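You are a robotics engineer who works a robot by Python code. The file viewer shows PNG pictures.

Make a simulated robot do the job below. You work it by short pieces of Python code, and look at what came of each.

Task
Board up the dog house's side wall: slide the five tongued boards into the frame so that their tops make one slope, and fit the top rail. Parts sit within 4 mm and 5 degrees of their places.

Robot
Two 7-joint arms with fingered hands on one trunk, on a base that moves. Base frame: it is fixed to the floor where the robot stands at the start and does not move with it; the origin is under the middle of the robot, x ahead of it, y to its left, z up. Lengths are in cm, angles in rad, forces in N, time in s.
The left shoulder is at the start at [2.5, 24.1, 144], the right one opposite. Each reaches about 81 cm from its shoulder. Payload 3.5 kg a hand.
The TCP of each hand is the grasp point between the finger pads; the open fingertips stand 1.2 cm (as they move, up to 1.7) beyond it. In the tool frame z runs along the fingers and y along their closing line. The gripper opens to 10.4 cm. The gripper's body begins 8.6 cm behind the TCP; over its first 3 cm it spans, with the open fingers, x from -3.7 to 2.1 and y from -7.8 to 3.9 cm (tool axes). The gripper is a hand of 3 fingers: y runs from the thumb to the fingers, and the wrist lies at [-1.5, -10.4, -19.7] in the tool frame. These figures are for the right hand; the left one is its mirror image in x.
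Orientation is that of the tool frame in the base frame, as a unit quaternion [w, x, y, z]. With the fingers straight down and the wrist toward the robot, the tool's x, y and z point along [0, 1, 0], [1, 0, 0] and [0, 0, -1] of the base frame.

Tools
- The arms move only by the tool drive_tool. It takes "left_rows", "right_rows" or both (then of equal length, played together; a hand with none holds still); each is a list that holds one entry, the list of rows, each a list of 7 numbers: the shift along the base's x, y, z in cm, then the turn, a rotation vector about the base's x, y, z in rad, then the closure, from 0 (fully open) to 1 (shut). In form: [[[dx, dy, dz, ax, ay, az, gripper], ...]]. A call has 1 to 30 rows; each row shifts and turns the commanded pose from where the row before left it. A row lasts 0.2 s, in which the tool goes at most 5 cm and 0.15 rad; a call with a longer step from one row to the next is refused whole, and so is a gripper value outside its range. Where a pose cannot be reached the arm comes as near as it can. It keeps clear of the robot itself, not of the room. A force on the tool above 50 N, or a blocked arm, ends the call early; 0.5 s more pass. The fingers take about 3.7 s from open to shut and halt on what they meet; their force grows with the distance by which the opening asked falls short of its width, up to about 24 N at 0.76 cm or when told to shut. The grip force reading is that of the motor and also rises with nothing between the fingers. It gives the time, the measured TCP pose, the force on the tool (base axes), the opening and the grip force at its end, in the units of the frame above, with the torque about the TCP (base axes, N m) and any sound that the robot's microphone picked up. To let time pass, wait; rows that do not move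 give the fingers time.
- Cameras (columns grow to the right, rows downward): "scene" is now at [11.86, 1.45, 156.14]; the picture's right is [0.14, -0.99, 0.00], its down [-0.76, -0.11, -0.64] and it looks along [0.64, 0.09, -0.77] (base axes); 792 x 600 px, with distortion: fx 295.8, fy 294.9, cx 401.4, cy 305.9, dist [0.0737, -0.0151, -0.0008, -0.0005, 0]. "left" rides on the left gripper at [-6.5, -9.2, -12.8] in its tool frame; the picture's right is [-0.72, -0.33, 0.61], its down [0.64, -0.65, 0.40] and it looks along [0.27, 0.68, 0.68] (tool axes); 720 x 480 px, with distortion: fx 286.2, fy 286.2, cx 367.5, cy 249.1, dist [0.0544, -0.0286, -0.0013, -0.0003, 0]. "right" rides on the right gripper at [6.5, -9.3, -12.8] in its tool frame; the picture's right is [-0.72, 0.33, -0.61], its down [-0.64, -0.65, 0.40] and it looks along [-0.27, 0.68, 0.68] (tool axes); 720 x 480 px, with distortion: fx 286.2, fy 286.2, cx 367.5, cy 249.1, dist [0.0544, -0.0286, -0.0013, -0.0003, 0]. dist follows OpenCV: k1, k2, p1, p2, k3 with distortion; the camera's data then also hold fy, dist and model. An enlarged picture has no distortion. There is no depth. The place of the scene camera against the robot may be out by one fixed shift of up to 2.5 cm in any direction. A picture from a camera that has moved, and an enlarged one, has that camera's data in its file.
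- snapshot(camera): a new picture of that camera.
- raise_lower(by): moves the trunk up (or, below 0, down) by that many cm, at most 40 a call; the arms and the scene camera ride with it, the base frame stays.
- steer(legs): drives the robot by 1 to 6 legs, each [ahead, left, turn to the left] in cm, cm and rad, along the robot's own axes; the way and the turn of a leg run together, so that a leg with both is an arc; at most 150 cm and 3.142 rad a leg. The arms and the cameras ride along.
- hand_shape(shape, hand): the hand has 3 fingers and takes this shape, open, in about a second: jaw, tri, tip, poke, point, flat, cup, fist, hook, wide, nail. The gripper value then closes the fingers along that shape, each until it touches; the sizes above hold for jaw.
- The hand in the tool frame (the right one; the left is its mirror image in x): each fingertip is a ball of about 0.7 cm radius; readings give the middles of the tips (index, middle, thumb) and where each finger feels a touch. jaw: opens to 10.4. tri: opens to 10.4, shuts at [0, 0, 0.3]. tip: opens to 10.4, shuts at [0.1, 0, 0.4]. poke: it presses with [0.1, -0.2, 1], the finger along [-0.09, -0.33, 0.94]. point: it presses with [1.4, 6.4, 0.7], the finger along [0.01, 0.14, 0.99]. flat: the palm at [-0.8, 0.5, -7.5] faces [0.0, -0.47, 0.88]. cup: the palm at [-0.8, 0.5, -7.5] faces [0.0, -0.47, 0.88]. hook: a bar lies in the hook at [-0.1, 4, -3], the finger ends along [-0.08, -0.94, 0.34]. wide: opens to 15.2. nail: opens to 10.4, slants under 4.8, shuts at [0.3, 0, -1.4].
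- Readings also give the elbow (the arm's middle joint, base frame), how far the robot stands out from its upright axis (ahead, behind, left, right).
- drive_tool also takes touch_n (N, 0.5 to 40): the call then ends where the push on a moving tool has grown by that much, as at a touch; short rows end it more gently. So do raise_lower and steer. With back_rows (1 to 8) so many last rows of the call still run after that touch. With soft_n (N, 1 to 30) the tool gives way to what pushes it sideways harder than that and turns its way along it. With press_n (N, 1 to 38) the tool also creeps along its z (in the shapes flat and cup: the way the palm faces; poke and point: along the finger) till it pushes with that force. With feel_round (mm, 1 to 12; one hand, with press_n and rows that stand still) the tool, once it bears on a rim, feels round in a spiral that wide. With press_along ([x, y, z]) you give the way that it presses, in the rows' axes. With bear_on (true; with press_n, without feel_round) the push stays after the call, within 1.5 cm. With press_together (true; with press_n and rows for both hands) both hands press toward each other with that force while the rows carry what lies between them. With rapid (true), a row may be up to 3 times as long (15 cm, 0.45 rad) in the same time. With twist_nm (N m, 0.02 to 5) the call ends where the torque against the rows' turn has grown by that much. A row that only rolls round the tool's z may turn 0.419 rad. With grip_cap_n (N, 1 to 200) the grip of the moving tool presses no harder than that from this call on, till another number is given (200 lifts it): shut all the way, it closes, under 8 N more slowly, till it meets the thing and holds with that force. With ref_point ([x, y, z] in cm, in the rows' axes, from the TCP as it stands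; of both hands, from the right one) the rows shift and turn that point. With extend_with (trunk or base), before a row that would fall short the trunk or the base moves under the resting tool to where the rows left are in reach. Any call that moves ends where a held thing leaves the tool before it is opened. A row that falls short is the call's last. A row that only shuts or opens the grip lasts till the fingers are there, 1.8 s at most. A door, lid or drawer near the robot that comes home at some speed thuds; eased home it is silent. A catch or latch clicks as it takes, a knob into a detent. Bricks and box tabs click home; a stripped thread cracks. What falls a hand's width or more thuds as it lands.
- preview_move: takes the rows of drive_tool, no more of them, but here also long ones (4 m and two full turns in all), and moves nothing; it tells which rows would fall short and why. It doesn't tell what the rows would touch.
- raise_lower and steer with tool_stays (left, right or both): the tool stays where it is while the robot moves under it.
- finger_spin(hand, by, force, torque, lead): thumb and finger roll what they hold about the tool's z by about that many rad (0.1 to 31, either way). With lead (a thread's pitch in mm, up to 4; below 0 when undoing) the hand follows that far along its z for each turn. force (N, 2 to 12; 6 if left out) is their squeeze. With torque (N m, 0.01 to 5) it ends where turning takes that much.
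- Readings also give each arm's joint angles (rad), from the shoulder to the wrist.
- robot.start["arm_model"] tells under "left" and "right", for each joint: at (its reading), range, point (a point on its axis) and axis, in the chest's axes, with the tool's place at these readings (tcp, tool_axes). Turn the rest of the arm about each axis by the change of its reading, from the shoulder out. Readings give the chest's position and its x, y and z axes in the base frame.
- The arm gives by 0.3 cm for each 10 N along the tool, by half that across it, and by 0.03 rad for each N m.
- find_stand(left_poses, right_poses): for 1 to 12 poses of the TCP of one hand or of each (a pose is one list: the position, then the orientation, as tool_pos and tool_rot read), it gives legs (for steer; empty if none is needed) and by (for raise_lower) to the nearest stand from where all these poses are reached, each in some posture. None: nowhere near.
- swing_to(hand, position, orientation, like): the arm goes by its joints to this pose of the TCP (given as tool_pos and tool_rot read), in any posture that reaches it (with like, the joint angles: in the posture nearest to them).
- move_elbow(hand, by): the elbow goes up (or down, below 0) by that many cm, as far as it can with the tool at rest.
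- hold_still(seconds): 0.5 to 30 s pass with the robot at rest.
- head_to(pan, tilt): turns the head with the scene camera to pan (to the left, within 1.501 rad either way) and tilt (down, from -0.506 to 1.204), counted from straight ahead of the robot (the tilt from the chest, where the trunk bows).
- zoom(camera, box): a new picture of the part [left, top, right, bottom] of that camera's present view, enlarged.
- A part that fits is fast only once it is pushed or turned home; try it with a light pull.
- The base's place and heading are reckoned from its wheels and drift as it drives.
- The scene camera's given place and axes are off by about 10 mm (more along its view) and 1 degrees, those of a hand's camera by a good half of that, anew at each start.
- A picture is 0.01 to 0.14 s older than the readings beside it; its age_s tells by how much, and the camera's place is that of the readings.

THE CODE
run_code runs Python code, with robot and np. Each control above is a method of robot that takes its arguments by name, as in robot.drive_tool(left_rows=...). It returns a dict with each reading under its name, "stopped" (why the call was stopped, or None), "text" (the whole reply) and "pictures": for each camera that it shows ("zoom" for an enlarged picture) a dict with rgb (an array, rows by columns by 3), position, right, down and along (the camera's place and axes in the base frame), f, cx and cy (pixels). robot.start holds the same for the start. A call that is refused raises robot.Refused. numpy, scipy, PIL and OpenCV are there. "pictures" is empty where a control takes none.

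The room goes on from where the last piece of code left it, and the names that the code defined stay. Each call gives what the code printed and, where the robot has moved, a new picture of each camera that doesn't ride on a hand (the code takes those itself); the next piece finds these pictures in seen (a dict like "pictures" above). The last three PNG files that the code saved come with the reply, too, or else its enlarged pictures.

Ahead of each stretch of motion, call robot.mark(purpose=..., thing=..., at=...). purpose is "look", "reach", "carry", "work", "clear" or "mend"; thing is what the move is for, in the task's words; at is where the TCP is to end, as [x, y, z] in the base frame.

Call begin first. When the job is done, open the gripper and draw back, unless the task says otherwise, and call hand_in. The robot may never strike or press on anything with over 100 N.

Request:
begin()

```text
The code runs in /workdir/runs/start0.
time_s: 0.0
left_tool_pos: [38.61, 13.76, 108.22]
left_tool_rot: [-0.001, 0.707, 0.707, 0.001]
left_wrist_force: [-0.1, 0.0, 0.3]
left_ft_torque: [0.02, 0.01, -0.01]
left_gripper_width: 10.38
left_grasp_force: 0.0
left_shape: jaw
left_fingertips: [[-0.55, 5.74, 0.25], [1.1, 5.9, 0.44], [-0.06, -5.9, 0.13]]
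left_joint angles: [0.14, 0.269, -0.525, 2.197, -0.052, -1.62, 0.579]
left_elbow: [8.52, 30.76, 114.93]
right_tool_pos: [33.03, -10.39, 116.31]
right_tool_rot: [0.0, 0.707, 0.707, 0.0]
right_wrist_force: [-0.1, 0.1, -0.1]
right_ft_torque: [-0.01, 0.01, 0.0]
right_gripper_width: 10.37
right_grasp_force: 0.1
right_shape: jaw
right_fingertips: [[0.6, 5.72, 0.27], [-1.01, 5.9, 0.31], [0.04, -5.94, 0.2]]
right_joint angles: [0.099, -0.056, -0.539, 2.463, -0.347, -1.969, 0.307]
right_elbow: [7.55, -20.99, 114.25]
trunk travel left (down, up): [-53.4, 22.0]
robot x, y, heading: [0.13, 0.16, 0.0]
stands out: [46.2, 24.0, 37.3, 29.9]
chest position: [0.55, -0.09, 144.01]
chest axes: [[0.9999, 0.0, -0.0148], [0.0, 1.0, 0.0], [0.0148, 0.0, 0.9999]]
head pan, tilt: [0.141, 0.873]
at 0 s; pictures: scene
```

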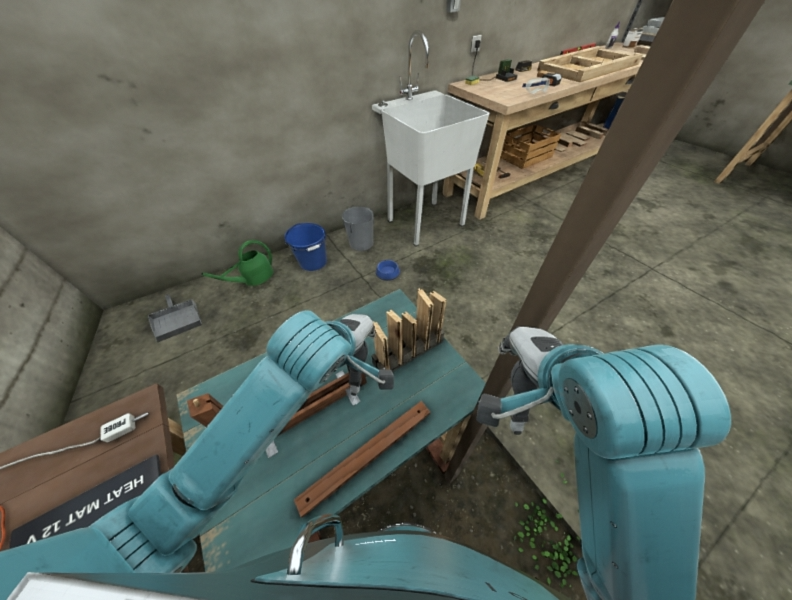

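```python
from PIL import Image
import json
print(robot.start.keys())
print(robot.start['text'])
print(robot.start['arm_model'])
def save(p,name):
    Image.fromarray(p['rgb']).save(name)
def cam(p): return {k:v for k,v in p.items() if k!='rgb'}
z=robot.zoom(camera='scene',box=[160,260,500,560]); print(z['text'])
save(z['pictures']['zoom'],'z.png'); print(cam(z['pictures']['zoom']))
l=robot.snapshot(camera='left'); save(l['pictures']['left'],'l.png'); print(cam(l['pictures']['left']))
r=robot.snapshot(camera='right'); save(r['pictures']['right'],'r.png')
```

```text
dict_keys(['stopped', 'text', 'time_s', 'left_tool_pos', 'left_tool_rot', 'left_wrist_force', 'left_ft_torque', 'left_gripper_width', 'left_grasp_force', 'left_shape', 'left_fingertips', 'left_joint angles', 'left_elbow', 'right_tool_pos', 'right_tool_rot', 'right_wrist_force', 'right_ft_torque', 'right_gripper_width', 'right_grasp_force', 'right_shape', 'right_fingertips', 'right_joint angles', 'right_elbow', 'trunk travel left (down, up)', 'robot x, y, heading', 'stands out', 'chest position', 'chest axes', 'head pan, tilt', 'pictures', 'arm_model'])
time_s: 0.0
left_tool_pos: [38.61, 13.76, 108.22]
left_tool_rot: [-0.001, 0.707, 0.707, 0.001]
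left_wrist_force: [-0.1, 0.0, 0.3]
left_ft_torque: [0.02, 0.01, -0.01]
left_gripper_width: 10.38
left_grasp_force: 0.0
left_shape: jaw
left_fingertips: [[-0.55, 5.74, 0.25], [1.1, 5.9, 0.44], [-0.06, -5.9, 0.13]]
left_joint angles: [0.14, 0.269, -0.525, 2.197, -0.052, -1.62, 0.579]
left_elbow: [8.52, 30.76, 114.93]
right_tool_pos: [33.03, -10.39, 116.31]
right_tool_rot: [0.0, 0.707, 0.707, 0.0]
right_wrist_force: [-0.1, 0.1, -0.1]
right_ft_torque: [-0.01, 0.01, 0.0]
right_gripper_width: 10.37
right_grasp_force: 0.1
right_shape: jaw
right_fingertips: [[0.6, 5.72, 0.27], [-1.01, 5.9, 0.31], [0.04, -5.94, 0.2]]
right_joint angles: [0.099, -0.056, -0.539, 2.463, -0.347, -1.969, 0.307]
right_elbow: [7.55, -20.99, 114.25]
trunk travel left (down, up): [-53.4, 22.0]
robot x, y, heading: [0.13, 0.16, 0.0]
stands out: [46.2, 24.0, 37.3, 29.9]
chest position: [0.55, -0.09, 144.01]
chest axes: [[0.9999, 0.0, -0.0148], [0.0, 1.0, 0.0], [0.0148, 0.0, 0.9999]]
head pan, tilt: [0.141, 0.873]
{'left': {'at': [0.1391, 0.26826, -0.52587, 2.19772, -0.05166, -1.61914, 0.58015], 'range': [[-1.15192, 2.96706], [-0.40143, 2.56563], [-2.56563, 2.56563], [0.03491, 2.51327], [-2.86234, 2.86234], [-2.00713, 2.00713], [-3.00197, 3.00197]], 'point': [[2.0, 17.35, 0.0], [2.0, 24.05, 0.0], [3.21, 26.45, -8.64], [8.54, 30.65, -28.84], [15.94, 25.58, -26.17], [27.88, 15.21, -15.75], [31.25, 15.22, -20.09]], 'axis': [[0.0, -1.0, 0.0], [0.9903, 0.0, 0.1386], [-0.1336, -0.265, 0.9549], [-0.4654, -0.8339, -0.2966], [-0.6302, 0.5475, -0.5505], [-0.4327, -0.8364, -0.3365], [-0.6134, -0.0004, 0.7897]], 'slides': [False, False, False, False, False, False, False], 'tcp': [38.61, 13.71, -35.32], 'tool_axes': [[-0.0003, 1.0, 0.0002], [0.9999, 0.0003, 0.0146], [0.0146, 0.0002, -0.9999]]}, 'right': {'at': [0.09931,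 -0.05585, -0.54, 2.46336, -0.34784, -1.96803, 0.30683], 'range': [[-1.15192, 2.96706], [-0.40143, 2.56563], [-2.56563, 2.56563], [0.03491, 2.51327], [-2.86234, 2.86234], [-2.00713, 2.00713], [-3.00197, 3.00197]], 'point': [[2.0, -17.35, 0.0], [2.0, -24.05, 0.0], [2.9, -23.55, -8.99], [7.43, -20.89, -29.64], [13.58, -17.16, -23.65], [22.22, -11.89, -7.65], [25.6, -11.89, -12.0]], 'axis': [[0.0, -1.0, 0.0], [-0.9951, 0.0, -0.0991], [0.099, 0.0559, -0.9935], [0.5164, -0.8564, 0.0032], [0.4567, 0.2786, 0.8449], [0.2385, -0.9533, 0.1854], [0.6136, -0.0001, -0.7896]], 'slides': [False, False, False, False, False, False, False], 'tcp': [32.96, -10.38, -27.22], 'tool_axes': [[0.0001, 1.0, 0.0], [0.9999, 0.0, 0.0148], [0.0148, 0.0, -0.9999]]}}
2.07 times; it has an f, cx and cy of its own
{'position': array([ 11.86,   1.45, 156.14]), 'right': array([ 0.1411, -0.99  ,  0.    ]), 'down': array([-0.7581, -0.108 , -0.6432]), 'along': array([ 0.6367,  0.0907, -0.7657]), 'f': 612.8, 'cx': 534.7, 'cy': 94.6, 'age_s': 0.032}
{'position': array([ 29.42,   7.16, 120.96]), 'right': array([-0.3267, -0.7179, -0.6148]), 'down': array([-0.6517,  0.6422, -0.4037]), 'along': array([ 0.6846,  0.2688, -0.6776]), 'f': 286.2, 'cx': 367.5, 'cy': 249.1, 'fy': 286.2, 'dist': array([ 0.0544, -0.0286, -0.0013, -0.0003,  0.    ]), 'model': 'radial', 'age_s': 0.046}
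at 0 s; pictures: z.png, l.png, r.png
```

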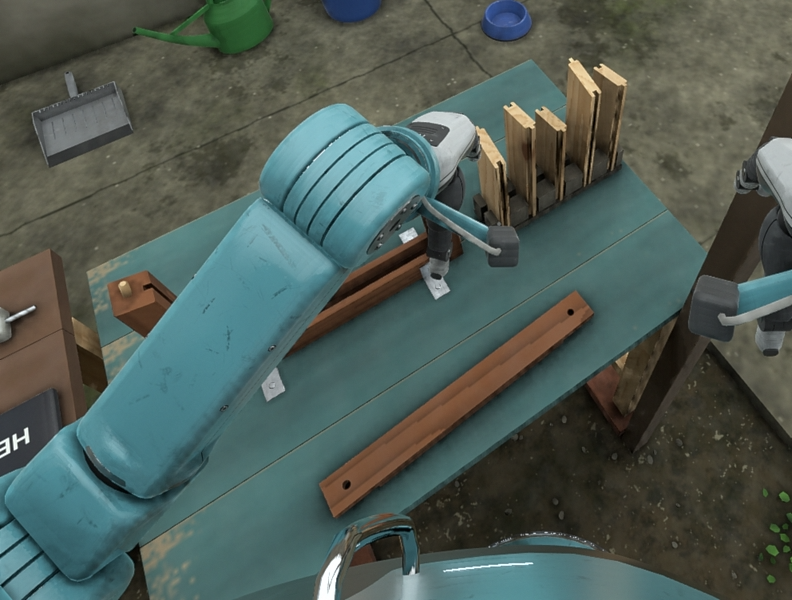

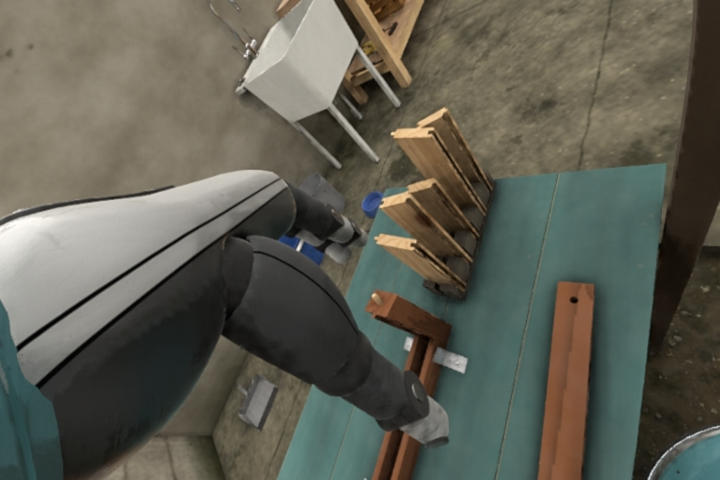

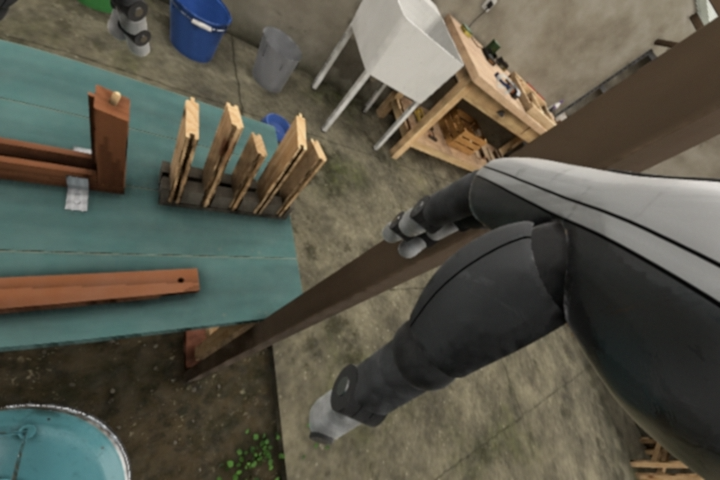

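```python
import cv2
from scipy.spatial.transform import Rotation as Rot
P={}
def zoom(c,box,name):
    z=robot.zoom(camera=c,box=box); p=z['pictures']['zoom']; P[name]=p; save(p,name+'.png'); return p
def snap(c,name):
    p=robot.snapshot(camera=c)['pictures'][c]; P[name]=p; save(p,name+'.png'); return p
def ray(p,u,v):
    if isinstance(p,str): p=P[p]
    fy=p.get('fy',p['f'])
    if 'dist' in p:
        K=np.array([[p['f'],0,p['cx']],[0,fy,p['cy']],[0,0,1.]])
        x,y=cv2.undistortPointsIter(np.array([[[u,v]]],float),K,np.array(p['dist']),None,None,(3,50,1e-9))[0,0]
    else: x,y=(u-p['cx'])/p['f'],(v-p['cy'])/fy
    d=x*np.array(p['right'])+y*np.array(p['down'])+np.array(p['along'])
    return np.array(p['position'],float),d/np.linalg.norm(d)
def proj(p,X):
    if isinstance(p,str): p=P[p]
    X=np.atleast_2d(np.array(X,float))-p['position']
    c=np.stack([X@p['right'],X@p['down'],X@p['along']],1)
    fy=p.get('fy',p['f'])
    K=np.array([[p['f'],0,p['cx']],[0,fy,p['cy']],[0,0,1.]])
    uv,_=cv2.projectPoints(c,np.zeros(3),np.zeros(3),K,np.array(p.get('dist',np.zeros(5)),float))
    return uv[:,0]
def tri(*obs):
    A=np.zeros((3,3));b=np.zeros(3);rs=[]
    for p,u,v in obs:
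        o,d=ray(p,u,v);M=np.eye(3)-np.outer(d,d);A+=M;b+=M@o;rs.append((o,M))
    X=np.linalg.solve(A,b)
    return X,[round(float(np.linalg.norm(M@(X-o))),2) for o,M in rs]
def onz(p,u,v,z):
    o,d=ray(p,u,v);return o+d*(z-o[2])/d[2]
np.set_printoptions(precision=3,suppress=True)
P['l0']=l['pictures']['left'];P['r0']=r['pictures']['right'];P['s0']=robot.start['pictures']['scene'];P['sz0']=z['pictures']['zoom']
zoom('scene',[350,275,482,375],'s_b')
zoom('left',[330,95,570,335],'l_b')
zoom('right',[70,60,340,240],'r_b')
```

```text
at 0 s; pictures: s_b.png, l_b.png, r_b.png
```

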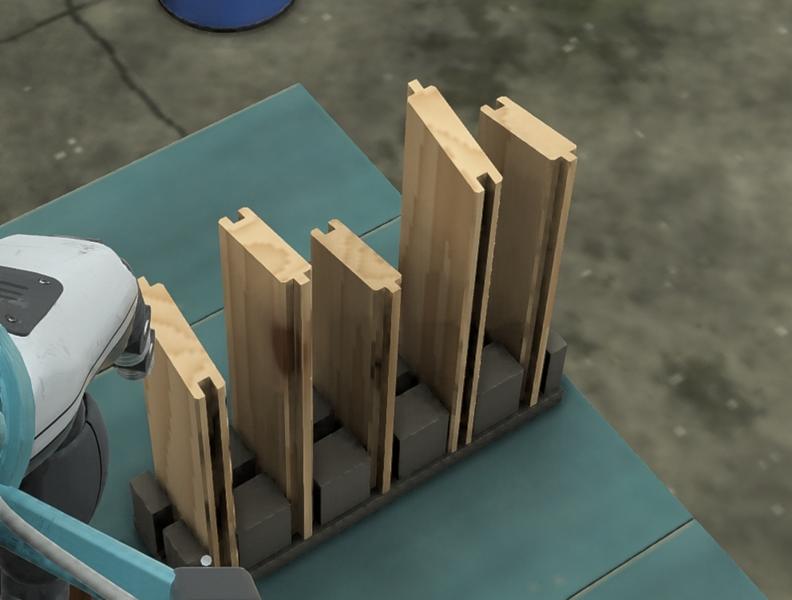

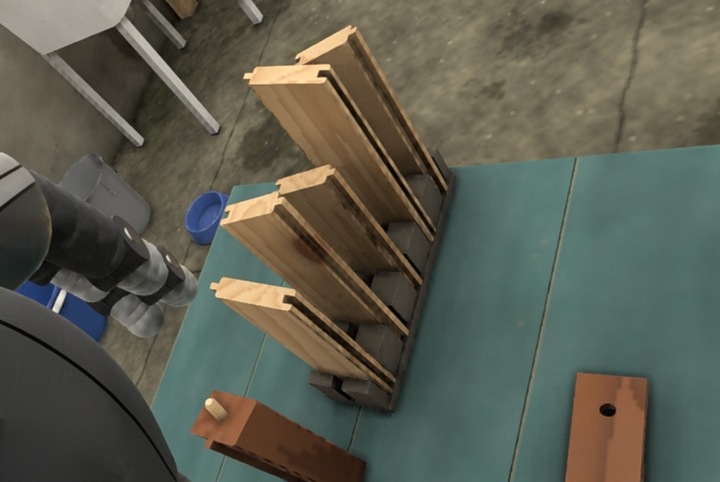

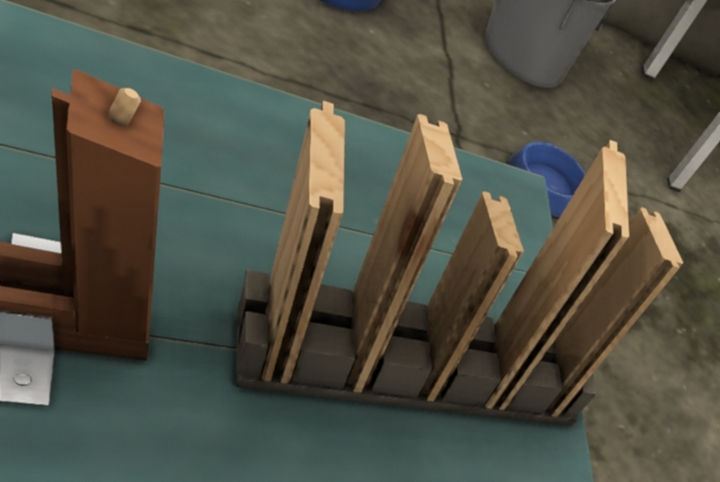

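```python
print('dowel top',tri(('l_b',211,403),('r_b',128,95)))
print('b1 tongue tip',tri(('l_b',212,286),('r_b',328,103),('s_b',142,279)))
print('b4 tongue tip',tri(('l_b',245,76),('r_b',612,143),('s_b',412,81)))
print('b2 tongue tip',tri(('l_b',283,197),('r_b',448,181),('s_b',302,281)))
print('b3 tongue tip',tri(('l_b',335,170),('r_b',513,258),('s_b',393,289)))
print('b5 tongue tip',tri(('l_b',357,31),('r_b',675,268),('s_b',571,158)))
print('rail hole R',tri(('l0',574,299),('r0',181,281),('sz0',571,312)))
print('table corner far',tri(('l_b',234,186),('r_b',546,178),('s_b',300,84)))
print('table corner near',tri(('l0',666,165),('r0',304,316),('sz0',717,270)))
zoom('scene',[175,370,307,470],'s_L')
zoom('right',[0,70,180,230],'r_F')
zoom('left',[340,270,620,480],'l_F')
```

```text
dowel top (array([48.649, 18.986, 95.853]), [0.3, 0.3])
b1 tongue tip (array([55.273, 15.029, 96.619]), [0.59, 0.49, 0.3])
b4 tongue tip (array([66.238,  5.046, 98.864]), [0.63, 0.72, 0.47])
b2 tongue tip (array([54.737,  8.199, 98.584]), [0.55, 0.55, 0.35])
b3 tongue tip (array([58.712,  4.786, 93.561]), [0.53, 0.58, 0.41])
b5 tongue tip (array([65.851, -2.406, 95.405]), [0.69, 0.85, 0.47])
rail hole R (array([42.952,  1.684, 74.764]), [0.46, 0.56, 0.8])
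table corner far (array([85.811, 12.864, 77.104]), [0.7, 0.78, 0.38])
table corner near (array([ 52.197, -19.578,  72.312]), [0.7, 0.59, 0.5])
at 0 s; pictures: s_L.png, r_F.png, l_F.png
```

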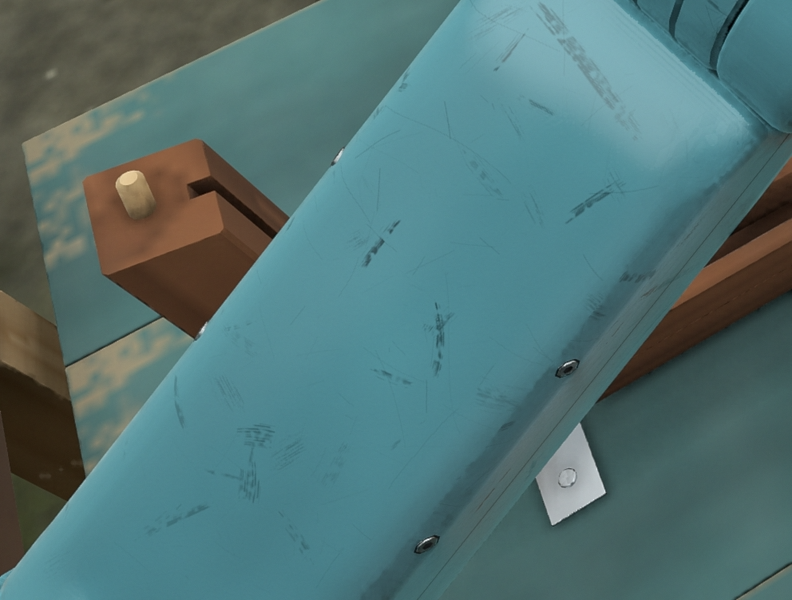

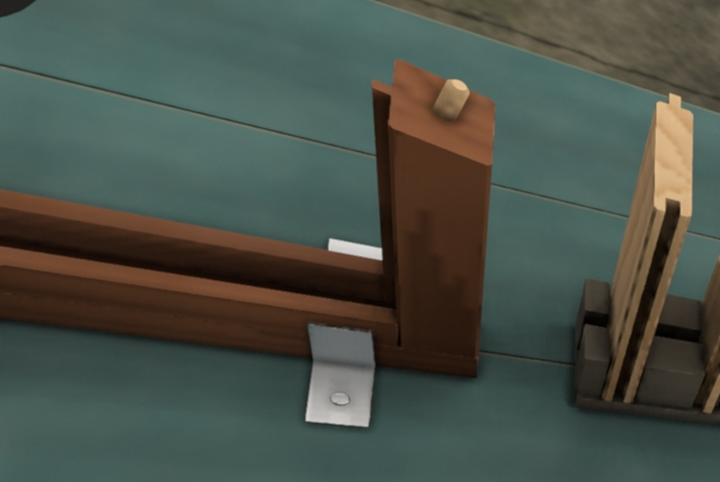

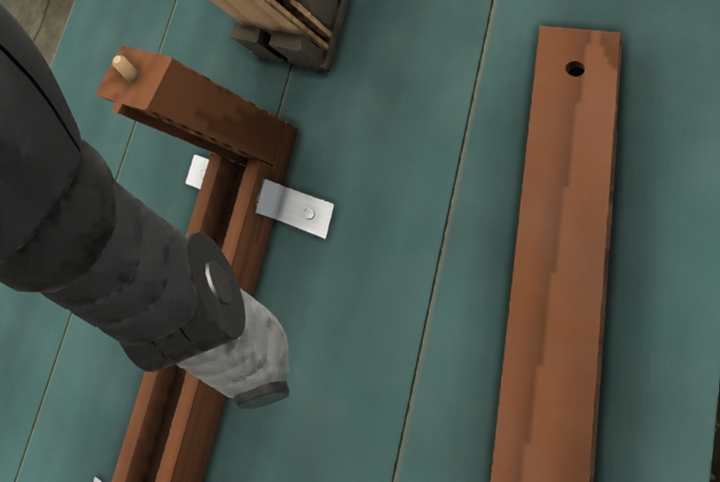

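```python
for n,(u,v) in dict(farR=(530,60),nearR=(717,270),farL=(86,270),nearL=(150,600),seamR=(667,210),seamL=(141,546),railA=(335,518),railB=(593,313),brL=(273,385),brR=(438,286)).items():
    print(n,onz('sz0',u,v,74))
print('holes',onz('sz0',346,485,76),onz('sz0',571,312,76))
for z_ in (98,102,106,110): print('dowel L',onz('s_L',131,179,z_))
for u,v in [(448,481),(456,481)]: print('pillar foot',onz('s0',u,v,0))
print('pillar foot r',onz('r0',188,378,0))
for u,v in [(165,385),(170,470)]: print('dog house',onz('s0',u,v,70))
zoom('scene',[0,300,400,600],'s_LL')
zoom('scene',[380,300,780,600],'s_RR')
```

```text
farR [88.261 13.206 74.   ]
nearR [ 51.787 -18.849  74.   ]
farL [39.222 69.31  74.   ]
nearL [ 6.973 40.938 74.   ]
seamR [ 60.431 -11.83   74.   ]
seamL [11.039 44.338 74.   ]
railA [16.403 24.441 74.   ]
railB [43.227 -2.016 74.   ]
brL [28.525 36.923 74.   ]
brR [43.952 19.567 74.   ]
holes [19.379 23.727 76.   ] [42.187  0.945 76.   ]
dowel L [30.404 44.932 98.   ]
dowel L [ 29.128  41.94  102.   ]
dowel L [ 27.852  38.949 106.   ]
dowel L [ 26.576  35.957 110.   ]
pillar foot [ 41.806 -15.622   0.   ]
pillar foot [ 42.349 -19.195   0.   ]
pillar foot r [ 44.159 -15.373   0.   ]
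dog house [42.654 77.436 70.   ]
dog house [21.964 61.384 70.   ]
at 0 s; pictures: s_LL.png, s_RR.png
```

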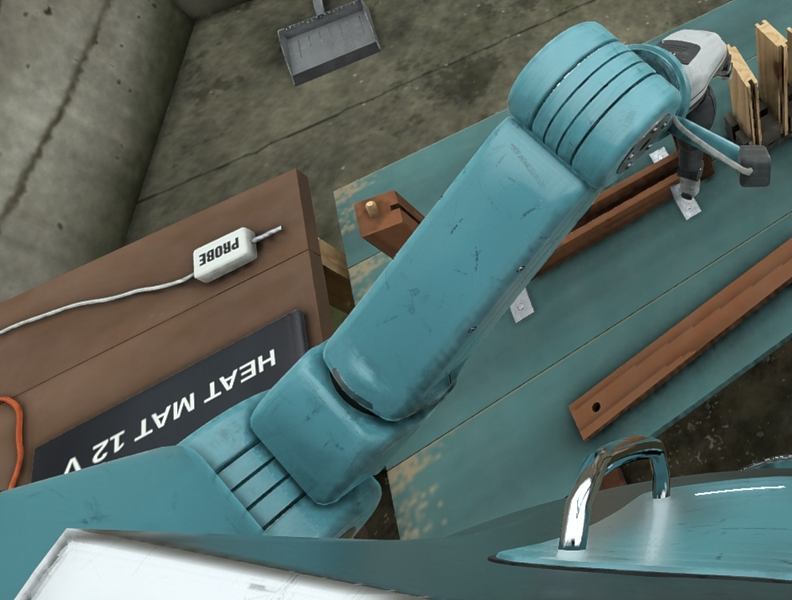

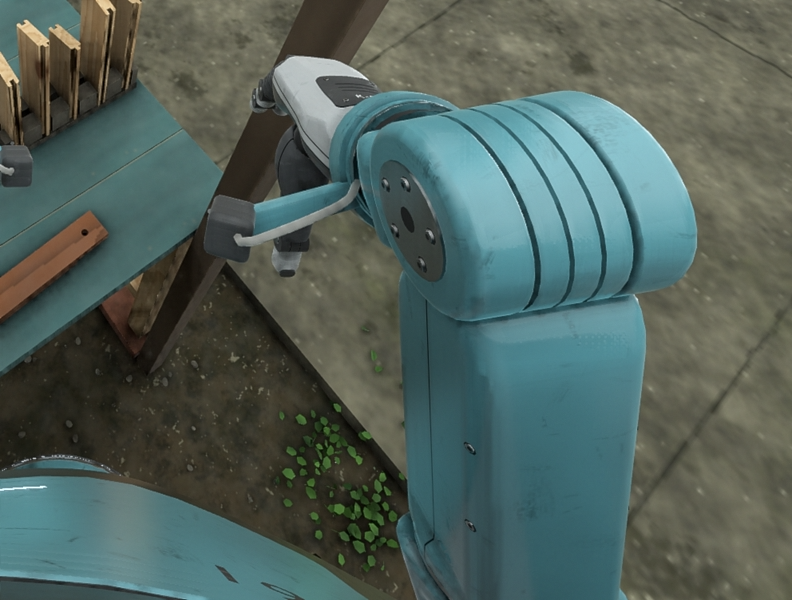

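```python
from scipy.optimize import least_squares
AM=robot.start['arm_model']
def fk(side,q,full=False):
    m=AM[side]; R=np.eye(3); t=np.zeros(3); pts=[]
    for i in range(7):
        p=np.array(m['point'][i]); ax=np.array(m['axis'][i]); ax=ax/np.linalg.norm(ax)
        pts.append(R@p+t)
        Ri=cv2.Rodrigues(ax*(q[i]-m['at'][i]))[0]
        t=R@(p-Ri@p)+t; R=R@Ri
    T=R@np.array(m['tcp'])+t; RT=R@np.array(m['tool_axes']).T
    return (T,RT,np.array(pts)) if full else (T,RT)
def q2R(q): return Rot.from_quat([q[1],q[2],q[3],q[0]]).as_matrix()
def R2q(R):
    x,y,z,w=Rot.from_matrix(R).as_quat(); return [float(w),float(x),float(y),float(z)]
def Rz(a): return Rot.from_rotvec([0,0,a]).as_matrix()
R0=np.array([[0,1,0],[1,0,0],[0,0,-1.]]).T
def Rtool(yaw,tilt=0): # yaw: heading of tool y; tilt about tool y
    return Rz(yaw)@R0@Rot.from_rotvec([0,tilt,0]).as_matrix()
TH=np.radians(41.3)
def W(a,n,z): return np.array([a*np.sin(TH)+n*np.cos(TH),-a*np.cos(TH)+n*np.sin(TH),z])
def Tb(X): return np.array([X[0]*np.sin(TH)-X[1]*np.cos(TH),X[0]*np.cos(TH)+X[1]*np.sin(TH),X[2]])
def pose(X,R): return [float(v) for v in X]+R2q(R)
h=np.pi/2
tests={'rack +a':[pose(W(a,49,z),Rtool(TH-h)) for a in (25,45) for z in (92,108)],
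'rack -a':[pose(W(a,49,z),Rtool(TH+h)) for a in (30,45) for z in (92,108)],
'frame +n':[pose(W(a,49,z),Rtool(TH)) for a in (-8,14) for z in (92,113)],
'frame -n':[pose(W(a,49,z),Rtool(TH-2*h)) for a in (-8,14) for z in (92,113)]}
for k,v in tests.items():
    print(k,'L',robot.find_stand(left_poses=v)['text'])
    print(k,'R',robot.find_stand(right_poses=v)['text'])
print(robot.find_stand(left_poses=tests['rack +a']+tests['frame +n']+tests['frame -n'])['text'])
print(robot.find_stand(left_poses=tests['rack +a']+tests['frame +n']+tests['rack -a'])['text'])
print(robot.find_stand(left_poses=tests['rack +a']+tests['frame +n'],right_poses=tests['rack -a']+tests['frame +n'])['text'])
```

```text
rack +a L legs: [[15.0, 0.0, 0.0]]
by: -20.0
rack +a R legs: [[7.5, 7.5, 0.0], [0.0, 0.0, 0.262]]
by: -20.0
rack -a L legs: [[15.0, -7.5, 0.0], [0.0, 0.0, -0.524]]
by: -20.0
rack -a R legs: [[15.0, 0.0, 0.0], [0.0, 0.0, 0.524]]
by: -20.0
frame +n L legs: []
by: 0.0
frame +n R legs: [[-7.5, 7.5, 0.0], [0.0, 0.0, 0.524]]
by: -20.0
frame -n L legs: [[7.5, 0.0, 0.0]]
by: -20.0
frame -n R legs: [[0.0, 0.0, 1.571]]
by: -20.0
legs: [[7.5, -15.0, 0.0]]
by: -20.0
legs: [[15.0, -30.0, 0.0], [0.0, 0.0, -0.262]]
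by: -20.0
legs: None
by: None
at 0 s; pictures: scene
```

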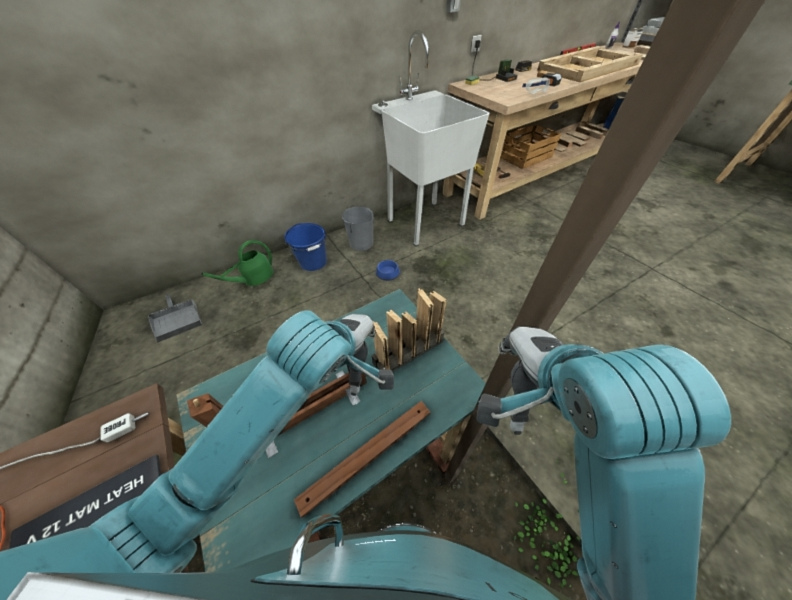

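```python
LO=np.array(AM['left']['range'])[:,0];HI=np.array(AM['left']['range'])[:,1]
def ik(side,X,R,chest,Rc,q0=None,tries=3):
    Xc=Rc.T@(X-chest);Rt=Rc.T@R
    def res(q):
        T,RT=fk(side,q)
        m=np.minimum(q-LO,HI-q)
        return np.r_[T-Xc,30*cv2.Rodrigues(RT@Rt.T)[0].ravel(),0.3*np.maximum(0,0.6-m)**2]
    best=None;rng=np.random.default_rng(0)
    for k in range(tries):
        qi=np.array(AM[side]['at'] if q0 is None else q0)
        if k: qi=qi+rng.normal(0,0.7,7)
        qi=np.clip(qi,LO+.01,HI-.01)
        s=least_squares(res,qi,bounds=(LO,HI),max_nfev=60)
        if best is None or s.cost<best.cost-1e-6: best=s
        if best.cost<1e-4: break
    q=best.x;e=np.linalg.norm(res(q)[:6])
    return q,e,np.minimum(q-LO,HI-q).min()
import time;t0=time.time()
for (bx,by,hd,dz) in [(0,0,0,-10),(0,0,0,-20),(6.6,-7.5,0,-15),(0,0,-0.25,-15)]:
    ch=np.array([0.55+bx,by,144+dz]);Rc=Rz(hd)
    print('stand',bx,by,hd,dz)
    for k,v in tests.items():
        if k=='rack -a': continue
        for p in v:
            q,e,m=ik('left',np.array(p[:3]),q2R(p[3:]),ch,Rc,tries=2)
            print('  ',k,Tb(p[:3]),'e %.2f m %.2f'%(e,m),q.round(2),(Rc@fk('left',q,True)[2][3]+ch).round(0))
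print(time.time()-t0)
```

```text
stand 0 0 0 -10
   rack +a [25. 49. 92.] e 0.00 m 0.81 [ 0.68  0.41 -0.75  1.26  0.96 -0.99 -0.42] [ 22.  34. 113.]
   rack +a [ 25.  49. 108.] e 0.00 m 0.52 [ 0.79  0.35 -0.47  1.55  0.87 -1.49 -0.29] [ 25.  33. 115.]
   rack +a [45. 49. 92.] e 5.46 m 0.16 [ 1.11 -0.21 -0.68  0.2   0.97 -0.67 -0.75] [ 30.  16. 123.]
   rack +a [ 45.  49. 108.] e 2.15 m 0.16 [ 1.38 -0.23 -0.6   0.2   0.9  -0.96 -0.63] [ 31.  16. 131.]
   frame +n [-8. 49. 92.] e 0.00 m 0.30 [-0.37  0.72 -0.1   2.21  0.02 -1.42  1.21] [ -3.  44. 112.]
   frame +n [ -8.  49. 113.] e 1.33 m 0.00 [ 1.99  1.56 -2.04  2.51  0.91 -1.61  1.67] [  6.  54. 134.]
   frame +n [14. 49. 92.] e 0.00 m 0.40 [ 0.25  0.15 -0.42  1.73 -0.34 -1.6   1.07] [ 12.  27. 106.]
   frame +n [ 14.  49. 113.] e 0.00 m 0.04 [ 0.54 -0.31 -0.06  2.03 -0.8  -1.97  0.33] [ 20.  15. 111.]
   frame -n [-8. 49. 92.] e 0.00 m 0.54 [ 0.98  1.09 -1.49  1.39  1.93 -1.46 -2.25] [ 16.  49. 125.]
   frame -n [ -8.  49. 113.] e 0.00 m 0.32 [ 1.99  1.25 -2.14  1.69  2.26 -1.69 -2.05] [ 14.  52. 137.]
   frame -n [14. 49. 92.] e 0.00 m 0.45 [ 1.18  0.36 -1.6   0.62  2.02 -1.56 -2.25] [ 30.  32. 123.]
   frame -n [ 14.  49. 113.] e 0.00 m 0.36 [ 1.71  0.57 -1.91  1.1   2.4  -1.64 -1.96] [ 29.  38. 137.]
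stand 0 0 0 -20
   rack +a [25. 49. 92.] e 0.00 m 0.68 [ 0.71  0.37 -0.54  1.48  0.87 -1.33 -0.34] [ 23.  34. 104.]
   rack +a [ 25.  49. 108.] e 0.00 m 0.39 [ 1.03  0.4  -0.54  1.57  1.03 -1.61 -0.15] [ 28.  34. 112.]
   rack +a [45. 49. 92.] e 2.96 m 0.15 [ 1.26 -0.25 -0.31  0.2   0.62 -0.88 -0.7 ] [ 31.  16. 118.]
   rack +a [ 45.  49. 108.] e 1.94 m 0.16 [ 1.57 -0.21 -0.85  0.2   1.17 -1.09 -0.54] [ 32.  16. 126.]
   frame +n [-8. 49. 92.] e 0.00 m 0.06 [-0.27  1.11 -0.09  2.45  0.36 -1.63  1.47] [  2.  51. 110.]
   frame +n [ -8.  49. 113.] e 0.00 m 0.00 [ 0.23  1.95  0.02  2.51  1.35 -1.46  1.67] [  3.  52. 136.]
   frame +n [14. 49. 92.] e 0.00 m 0.25 [ 0.3  -0.16 -0.15  1.94 -0.6  -1.76  0.62] [14. 19. 96.]
   frame +n [ 14.  49. 113.] e 2.75 m 0.00 [ 0.8  -0.4   0.04  1.98 -0.95 -2.01  0.13] [ 24.  12. 107.]
   frame -n [-8. 49. 92.] e 0.00 m 0.43 [ 1.32  1.23 -1.65  1.6   2.04 -1.58 -2.12] [ 15.  52. 121.]
   frame -n [ -8.  49. 113.] e 0.00 m 0.14 [ 2.32  1.2  -2.25  1.65  2.41 -1.87 -1.96] [ 13.  51. 132.]
   frame -n [14. 49. 92.] e 0.00 m 0.39 [ 1.36  0.54 -1.6   0.98  2.09 -1.62 -2.02] [ 29.  37. 118.]
   frame -n [ 14.  49. 113.] e 0.00 m 0.22 [ 1.92  0.53 -1.97  1.04  2.54 -1.79 -1.92] [ 29.  37. 132.]
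stand 6.6 -7.5 0 -15
   rack +a [25. 49. 92.] e 0.00 m 0.81 [ 0.51  0.72 -0.61  1.71  1.06 -1.11 -0.33] [ 23.  35. 109.]
   rack +a [ 25.  49. 108.] e 0.00 m 0.48 [ 0.75  0.71 -0.45  1.88  1.17 -1.52 -0.15] [ 27.  35. 113.]
   rack +a [45. 49. 92.] e 0.00 m 0.49 [ 0.93  0.09 -0.68  0.85  0.87 -1.04 -0.5 ] [ 35.  18. 113.]
   rack +a [ 45.  49. 108.] e 0.00 m 0.50 [ 1.09  0.09 -0.54  1.1   0.8  -1.43 -0.33] [ 37.  18. 117.]
   frame +n [-8. 49. 92.] e 0.00 m 0.14 [-0.36  0.05  0.69  2.37  0.17 -1.46  0.2 ] [  1.  20. 100.]
   frame +n [ -8.  49. 113.] e 1.77 m 0.00 [-0.83  1.09  1.25  2.51  1.08 -1.78  1.06] [  1.  45. 121.]
   frame +n [14. 49. 92.] e 0.00 m 0.35 [ 0.01  0.04 -0.04  2.14 -0.39 -1.65  0.64] [12. 18. 99.]
   frame +n [ 14.  49. 113.] e 0.80 m 0.00 [ 0.63 -0.4   0.2   2.32 -0.95 -2.01 -0.16] [ 28.   5. 108.]
   frame -n [-8. 49. 92.] e 0.00 m 0.40 [ 0.56  1.38 -0.97  1.57  1.88 -1.61 -2.34] [ 15.  46. 123.]
   frame -n [ -8.  49. 113.] e 0.00 m 0.35 [-0.15  2.06 -0.18  1.74  2.47 -1.66 -2.42] [ 14.  43. 142.]
   frame -n [14. 49. 92.] e 0.00 m 0.52 [ 1.28  0.83 -1.69  1.27  2.07 -1.49 -2.09] [ 31.  37. 122.]
   frame -n [ 14.  49. 113.] e 0.00 m 0.33 [ 1.94  0.89 -2.02  1.45  2.42 -1.68 -1.93] [ 29.  38. 135.]
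stand 0 0 -0.25 -15
   rack +a [25. 49. 92.] e 0.00 m 0.79 [ 0.36  0.61 -0.3   1.69  0.86 -1.22 -0.28] [ 24.  36. 106.]
   rack +a [ 25.  49. 108.] e 0.00 m 0.44 [ 0.67  0.71 -0.3   1.87  1.03 -1.57 -0.06] [ 29.  37. 112.]
   rack +a [45. 49. 92.] e 0.00 m 0.46 [ 1.    0.06 -0.33  0.58  0.64 -0.99 -0.57] [ 35.  17. 115.]
   rack +a [ 45.  49. 108.] e 0.00 m 0.49 [ 1.13  0.09 -0.29  0.92  0.58 -1.4  -0.38] [ 36.  18. 119.]
   frame +n [-8. 49. 92.] e 0.00 m 0.04 [-0.55  0.1   0.57  2.48  0.01 -1.49  0.62] [ -4.  31. 102.]
   frame +n [ -8.  49. 113.] e 4.70 m 0.00 [-0.95  1.15  1.37  2.51  1.14 -1.92  1.32] [  8.  52. 123.]
   frame +n [14. 49. 92.] e 0.00 m 0.33 [ 0.06 -0.06  0.06  2.09 -0.56 -1.68  0.7 ] [13. 20. 99.]
   frame +n [ 14.  49. 113.] e 0.00 m 0.01 [ 0.69 -0.38  0.25  2.27 -1.09 -1.99 -0.04] [ 25.   8. 109.]
   frame -n [-8. 49. 92.] e 0.00 m 0.67 [-0.07  1.56 -0.52  1.73  2.06 -1.33 -2.23] [ 18.  51. 127.]
   frame -n [ -8.  49. 113.] e 0.00 m 0.37 [ 0.38  1.97 -0.58  1.89  2.43 -1.64 -2.13] [ 14.  51. 139.]
   frame -n [14. 49. 92.] e 0.00 m 0.53 [ 1.1   0.94 -1.42  1.29  2.   -1.48 -1.94] [ 32.  40. 120.]
   frame -n [ 14.  49. 113.] e 0.00 m 0.34 [ 1.85  1.04 -1.85  1.47  2.35 -1.66 -1.74] [ 31.  42. 133.]
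4.1755430698394775
at 0 s; pictures: none, as the robot has not moved
```

```python
def grid(name,box=None,scale=2,step=20,out=None,pts=None,lines=None):
    im=P[name]['rgb']
    if box is None: box=[0,0,im.shape[1],im.shape[0]]
    x0,y0,x1,y1=box
    c=cv2.resize(np.ascontiguousarray(im[y0:y1,x0:x1]),None,fx=scale,fy=scale,interpolation=cv2.INTER_CUBIC)
    f=lambda u,v:(int(round(((u-x0+.5)*scale-.5)*16)),int(round(((v-y0+.5)*scale-.5)*16)))
    if step:
        for x in range((x0//step+1)*step,x1,step):
            X=int((x-x0+.5)*scale);cv2.line(c,(X,0),(X,6),(255,255,0),1);cv2.putText(c,str(x),(X-11,17),0,0.35,(255,255,0),1)
            for y in range((y0//step+1)*step,y1,step): cv2.circle(c,(X,int((y-y0+.5)*scale)),1,(0,255,255),-1)
        for y in range((y0//step+1)*step,y1,step):
            Y=int((y-y0+.5)*scale);cv2.line(c,(0,Y),(6,Y),(255,255,0),1);cv2.putText(c,str(y),(8,Y+4),0,0.35,(255,255,0),1)
    if lines is not None:
        for L in lines:
            col=L[2] if len(L)>2 else (0,255,0)
            S=np.linspace(L[0],L[1],8)
            if ((S-P[name]['position'])@P[name]['along']).min()<1: continue
            uv=proj(name,S)
            if np.abs(uv).max()>2e4: continue
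            for i in range(7): cv2.line(c,f(*uv[i]),f(*uv[i+1]),col,1,cv2.LINE_AA,4)
    if pts is not None:
        for u,v in pts: cv2.circle(c,f(u,v),40,(255,0,0),1,cv2.LINE_AA,4)
    Image.fromarray(c).save(out or name+'_g.png')
grid('s_b',[120,190,420,420],4,out='g1.png')
grid('s_b',[380,60,600,220],5,out='g2.png')
grid('s_b',[180,340,600,600],3,out='g3.png')
```

```text
at 0 s; pictures: g1.png, g2.png, g3.png
```

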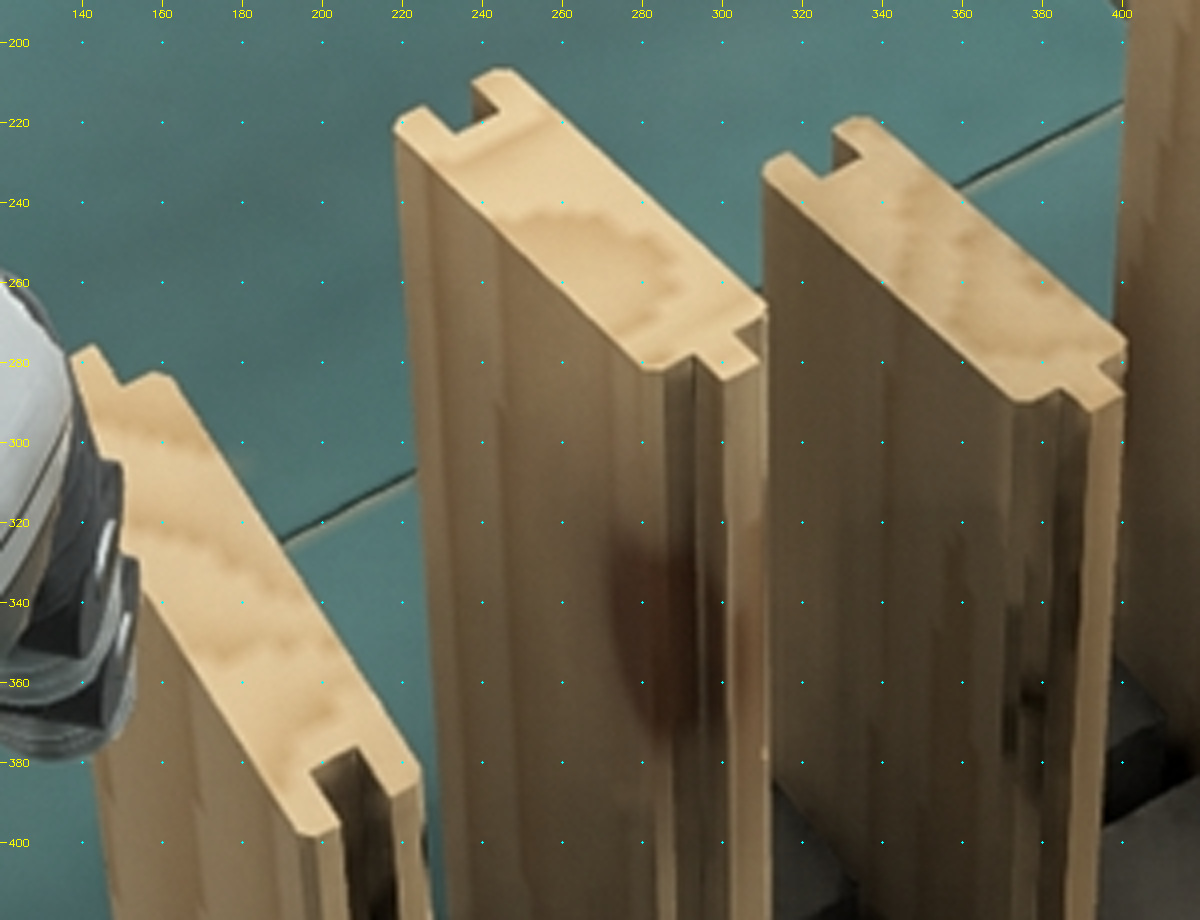

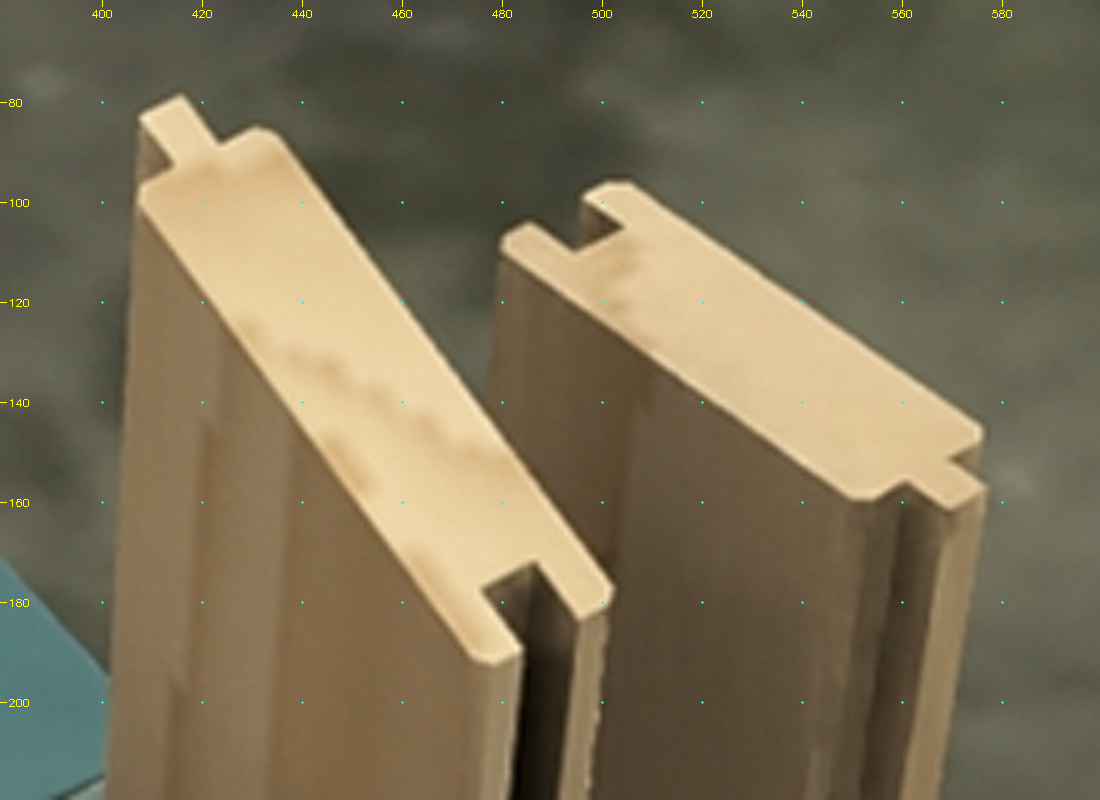

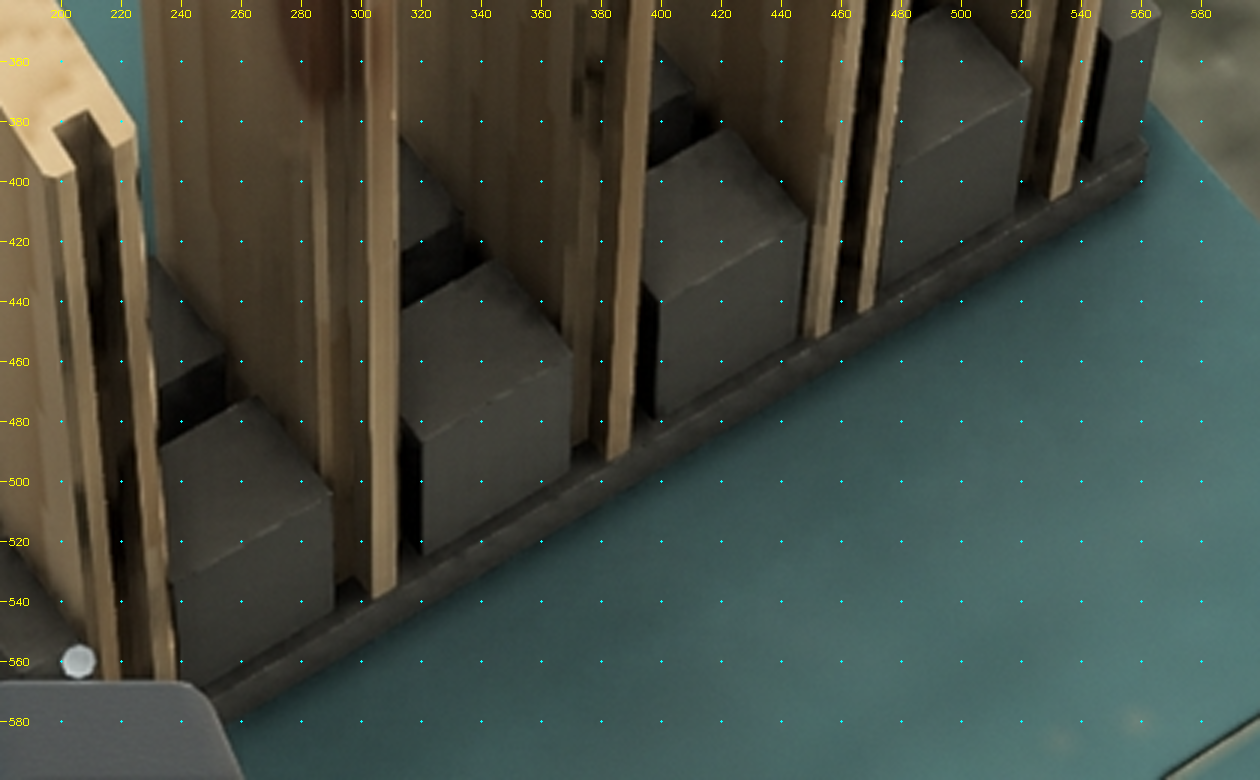

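```python
zoom('left',[360,100,480,180],'l_t1');zoom('left',[350,175,470,255],'l_t2')
zoom('right',[165,90,285,170],'r_t1');zoom('right',[240,100,360,180],'r_t2')
zoom('left',[355,275,475,355],'l_p');zoom('right',[50,70,170,150],'r_p');zoom('right',[30,140,150,220],'r_p2');zoom('left',[380,310,500,390],'l_p2')
zoom('left',[515,260,635,340],'l_r');zoom('right',[110,240,230,320],'r_r');zoom('scene',[330,360,462,460],'s_r1');zoom('scene',[250,430,382,530],'s_r2')
def sheet(names,out,scale=1,step=40,cols=2,lines=None):
    ims=[]
    for n in names:
        grid(n,scale=scale,step=step,out='/tmp/_t.png',lines=lines);ims.append(np.array(Image.open('/tmp/_t.png')))
    H=max(i.shape[0] for i in ims);Wd=max(i.shape[1] for i in ims)
    S=np.zeros((H*((len(ims)+cols-1)//cols),Wd*cols,3),np.uint8)
    for k,i in enumerate(ims): S[k//cols*H:k//cols*H+i.shape[0],k%cols*Wd:k%cols*Wd+i.shape[1]]=i
    Image.fromarray(S).save(out)
sheet(['l_t1','l_t2','r_t1','r_t2'],'g1.png');sheet(['l_p','l_p2','r_p','r_p2'],'g2.png');sheet(['s_r1','s_r2','l_r','r_r'],'g3.png')
```

```text
at 0 s; pictures: g2.png, _t.png, g3.png
```

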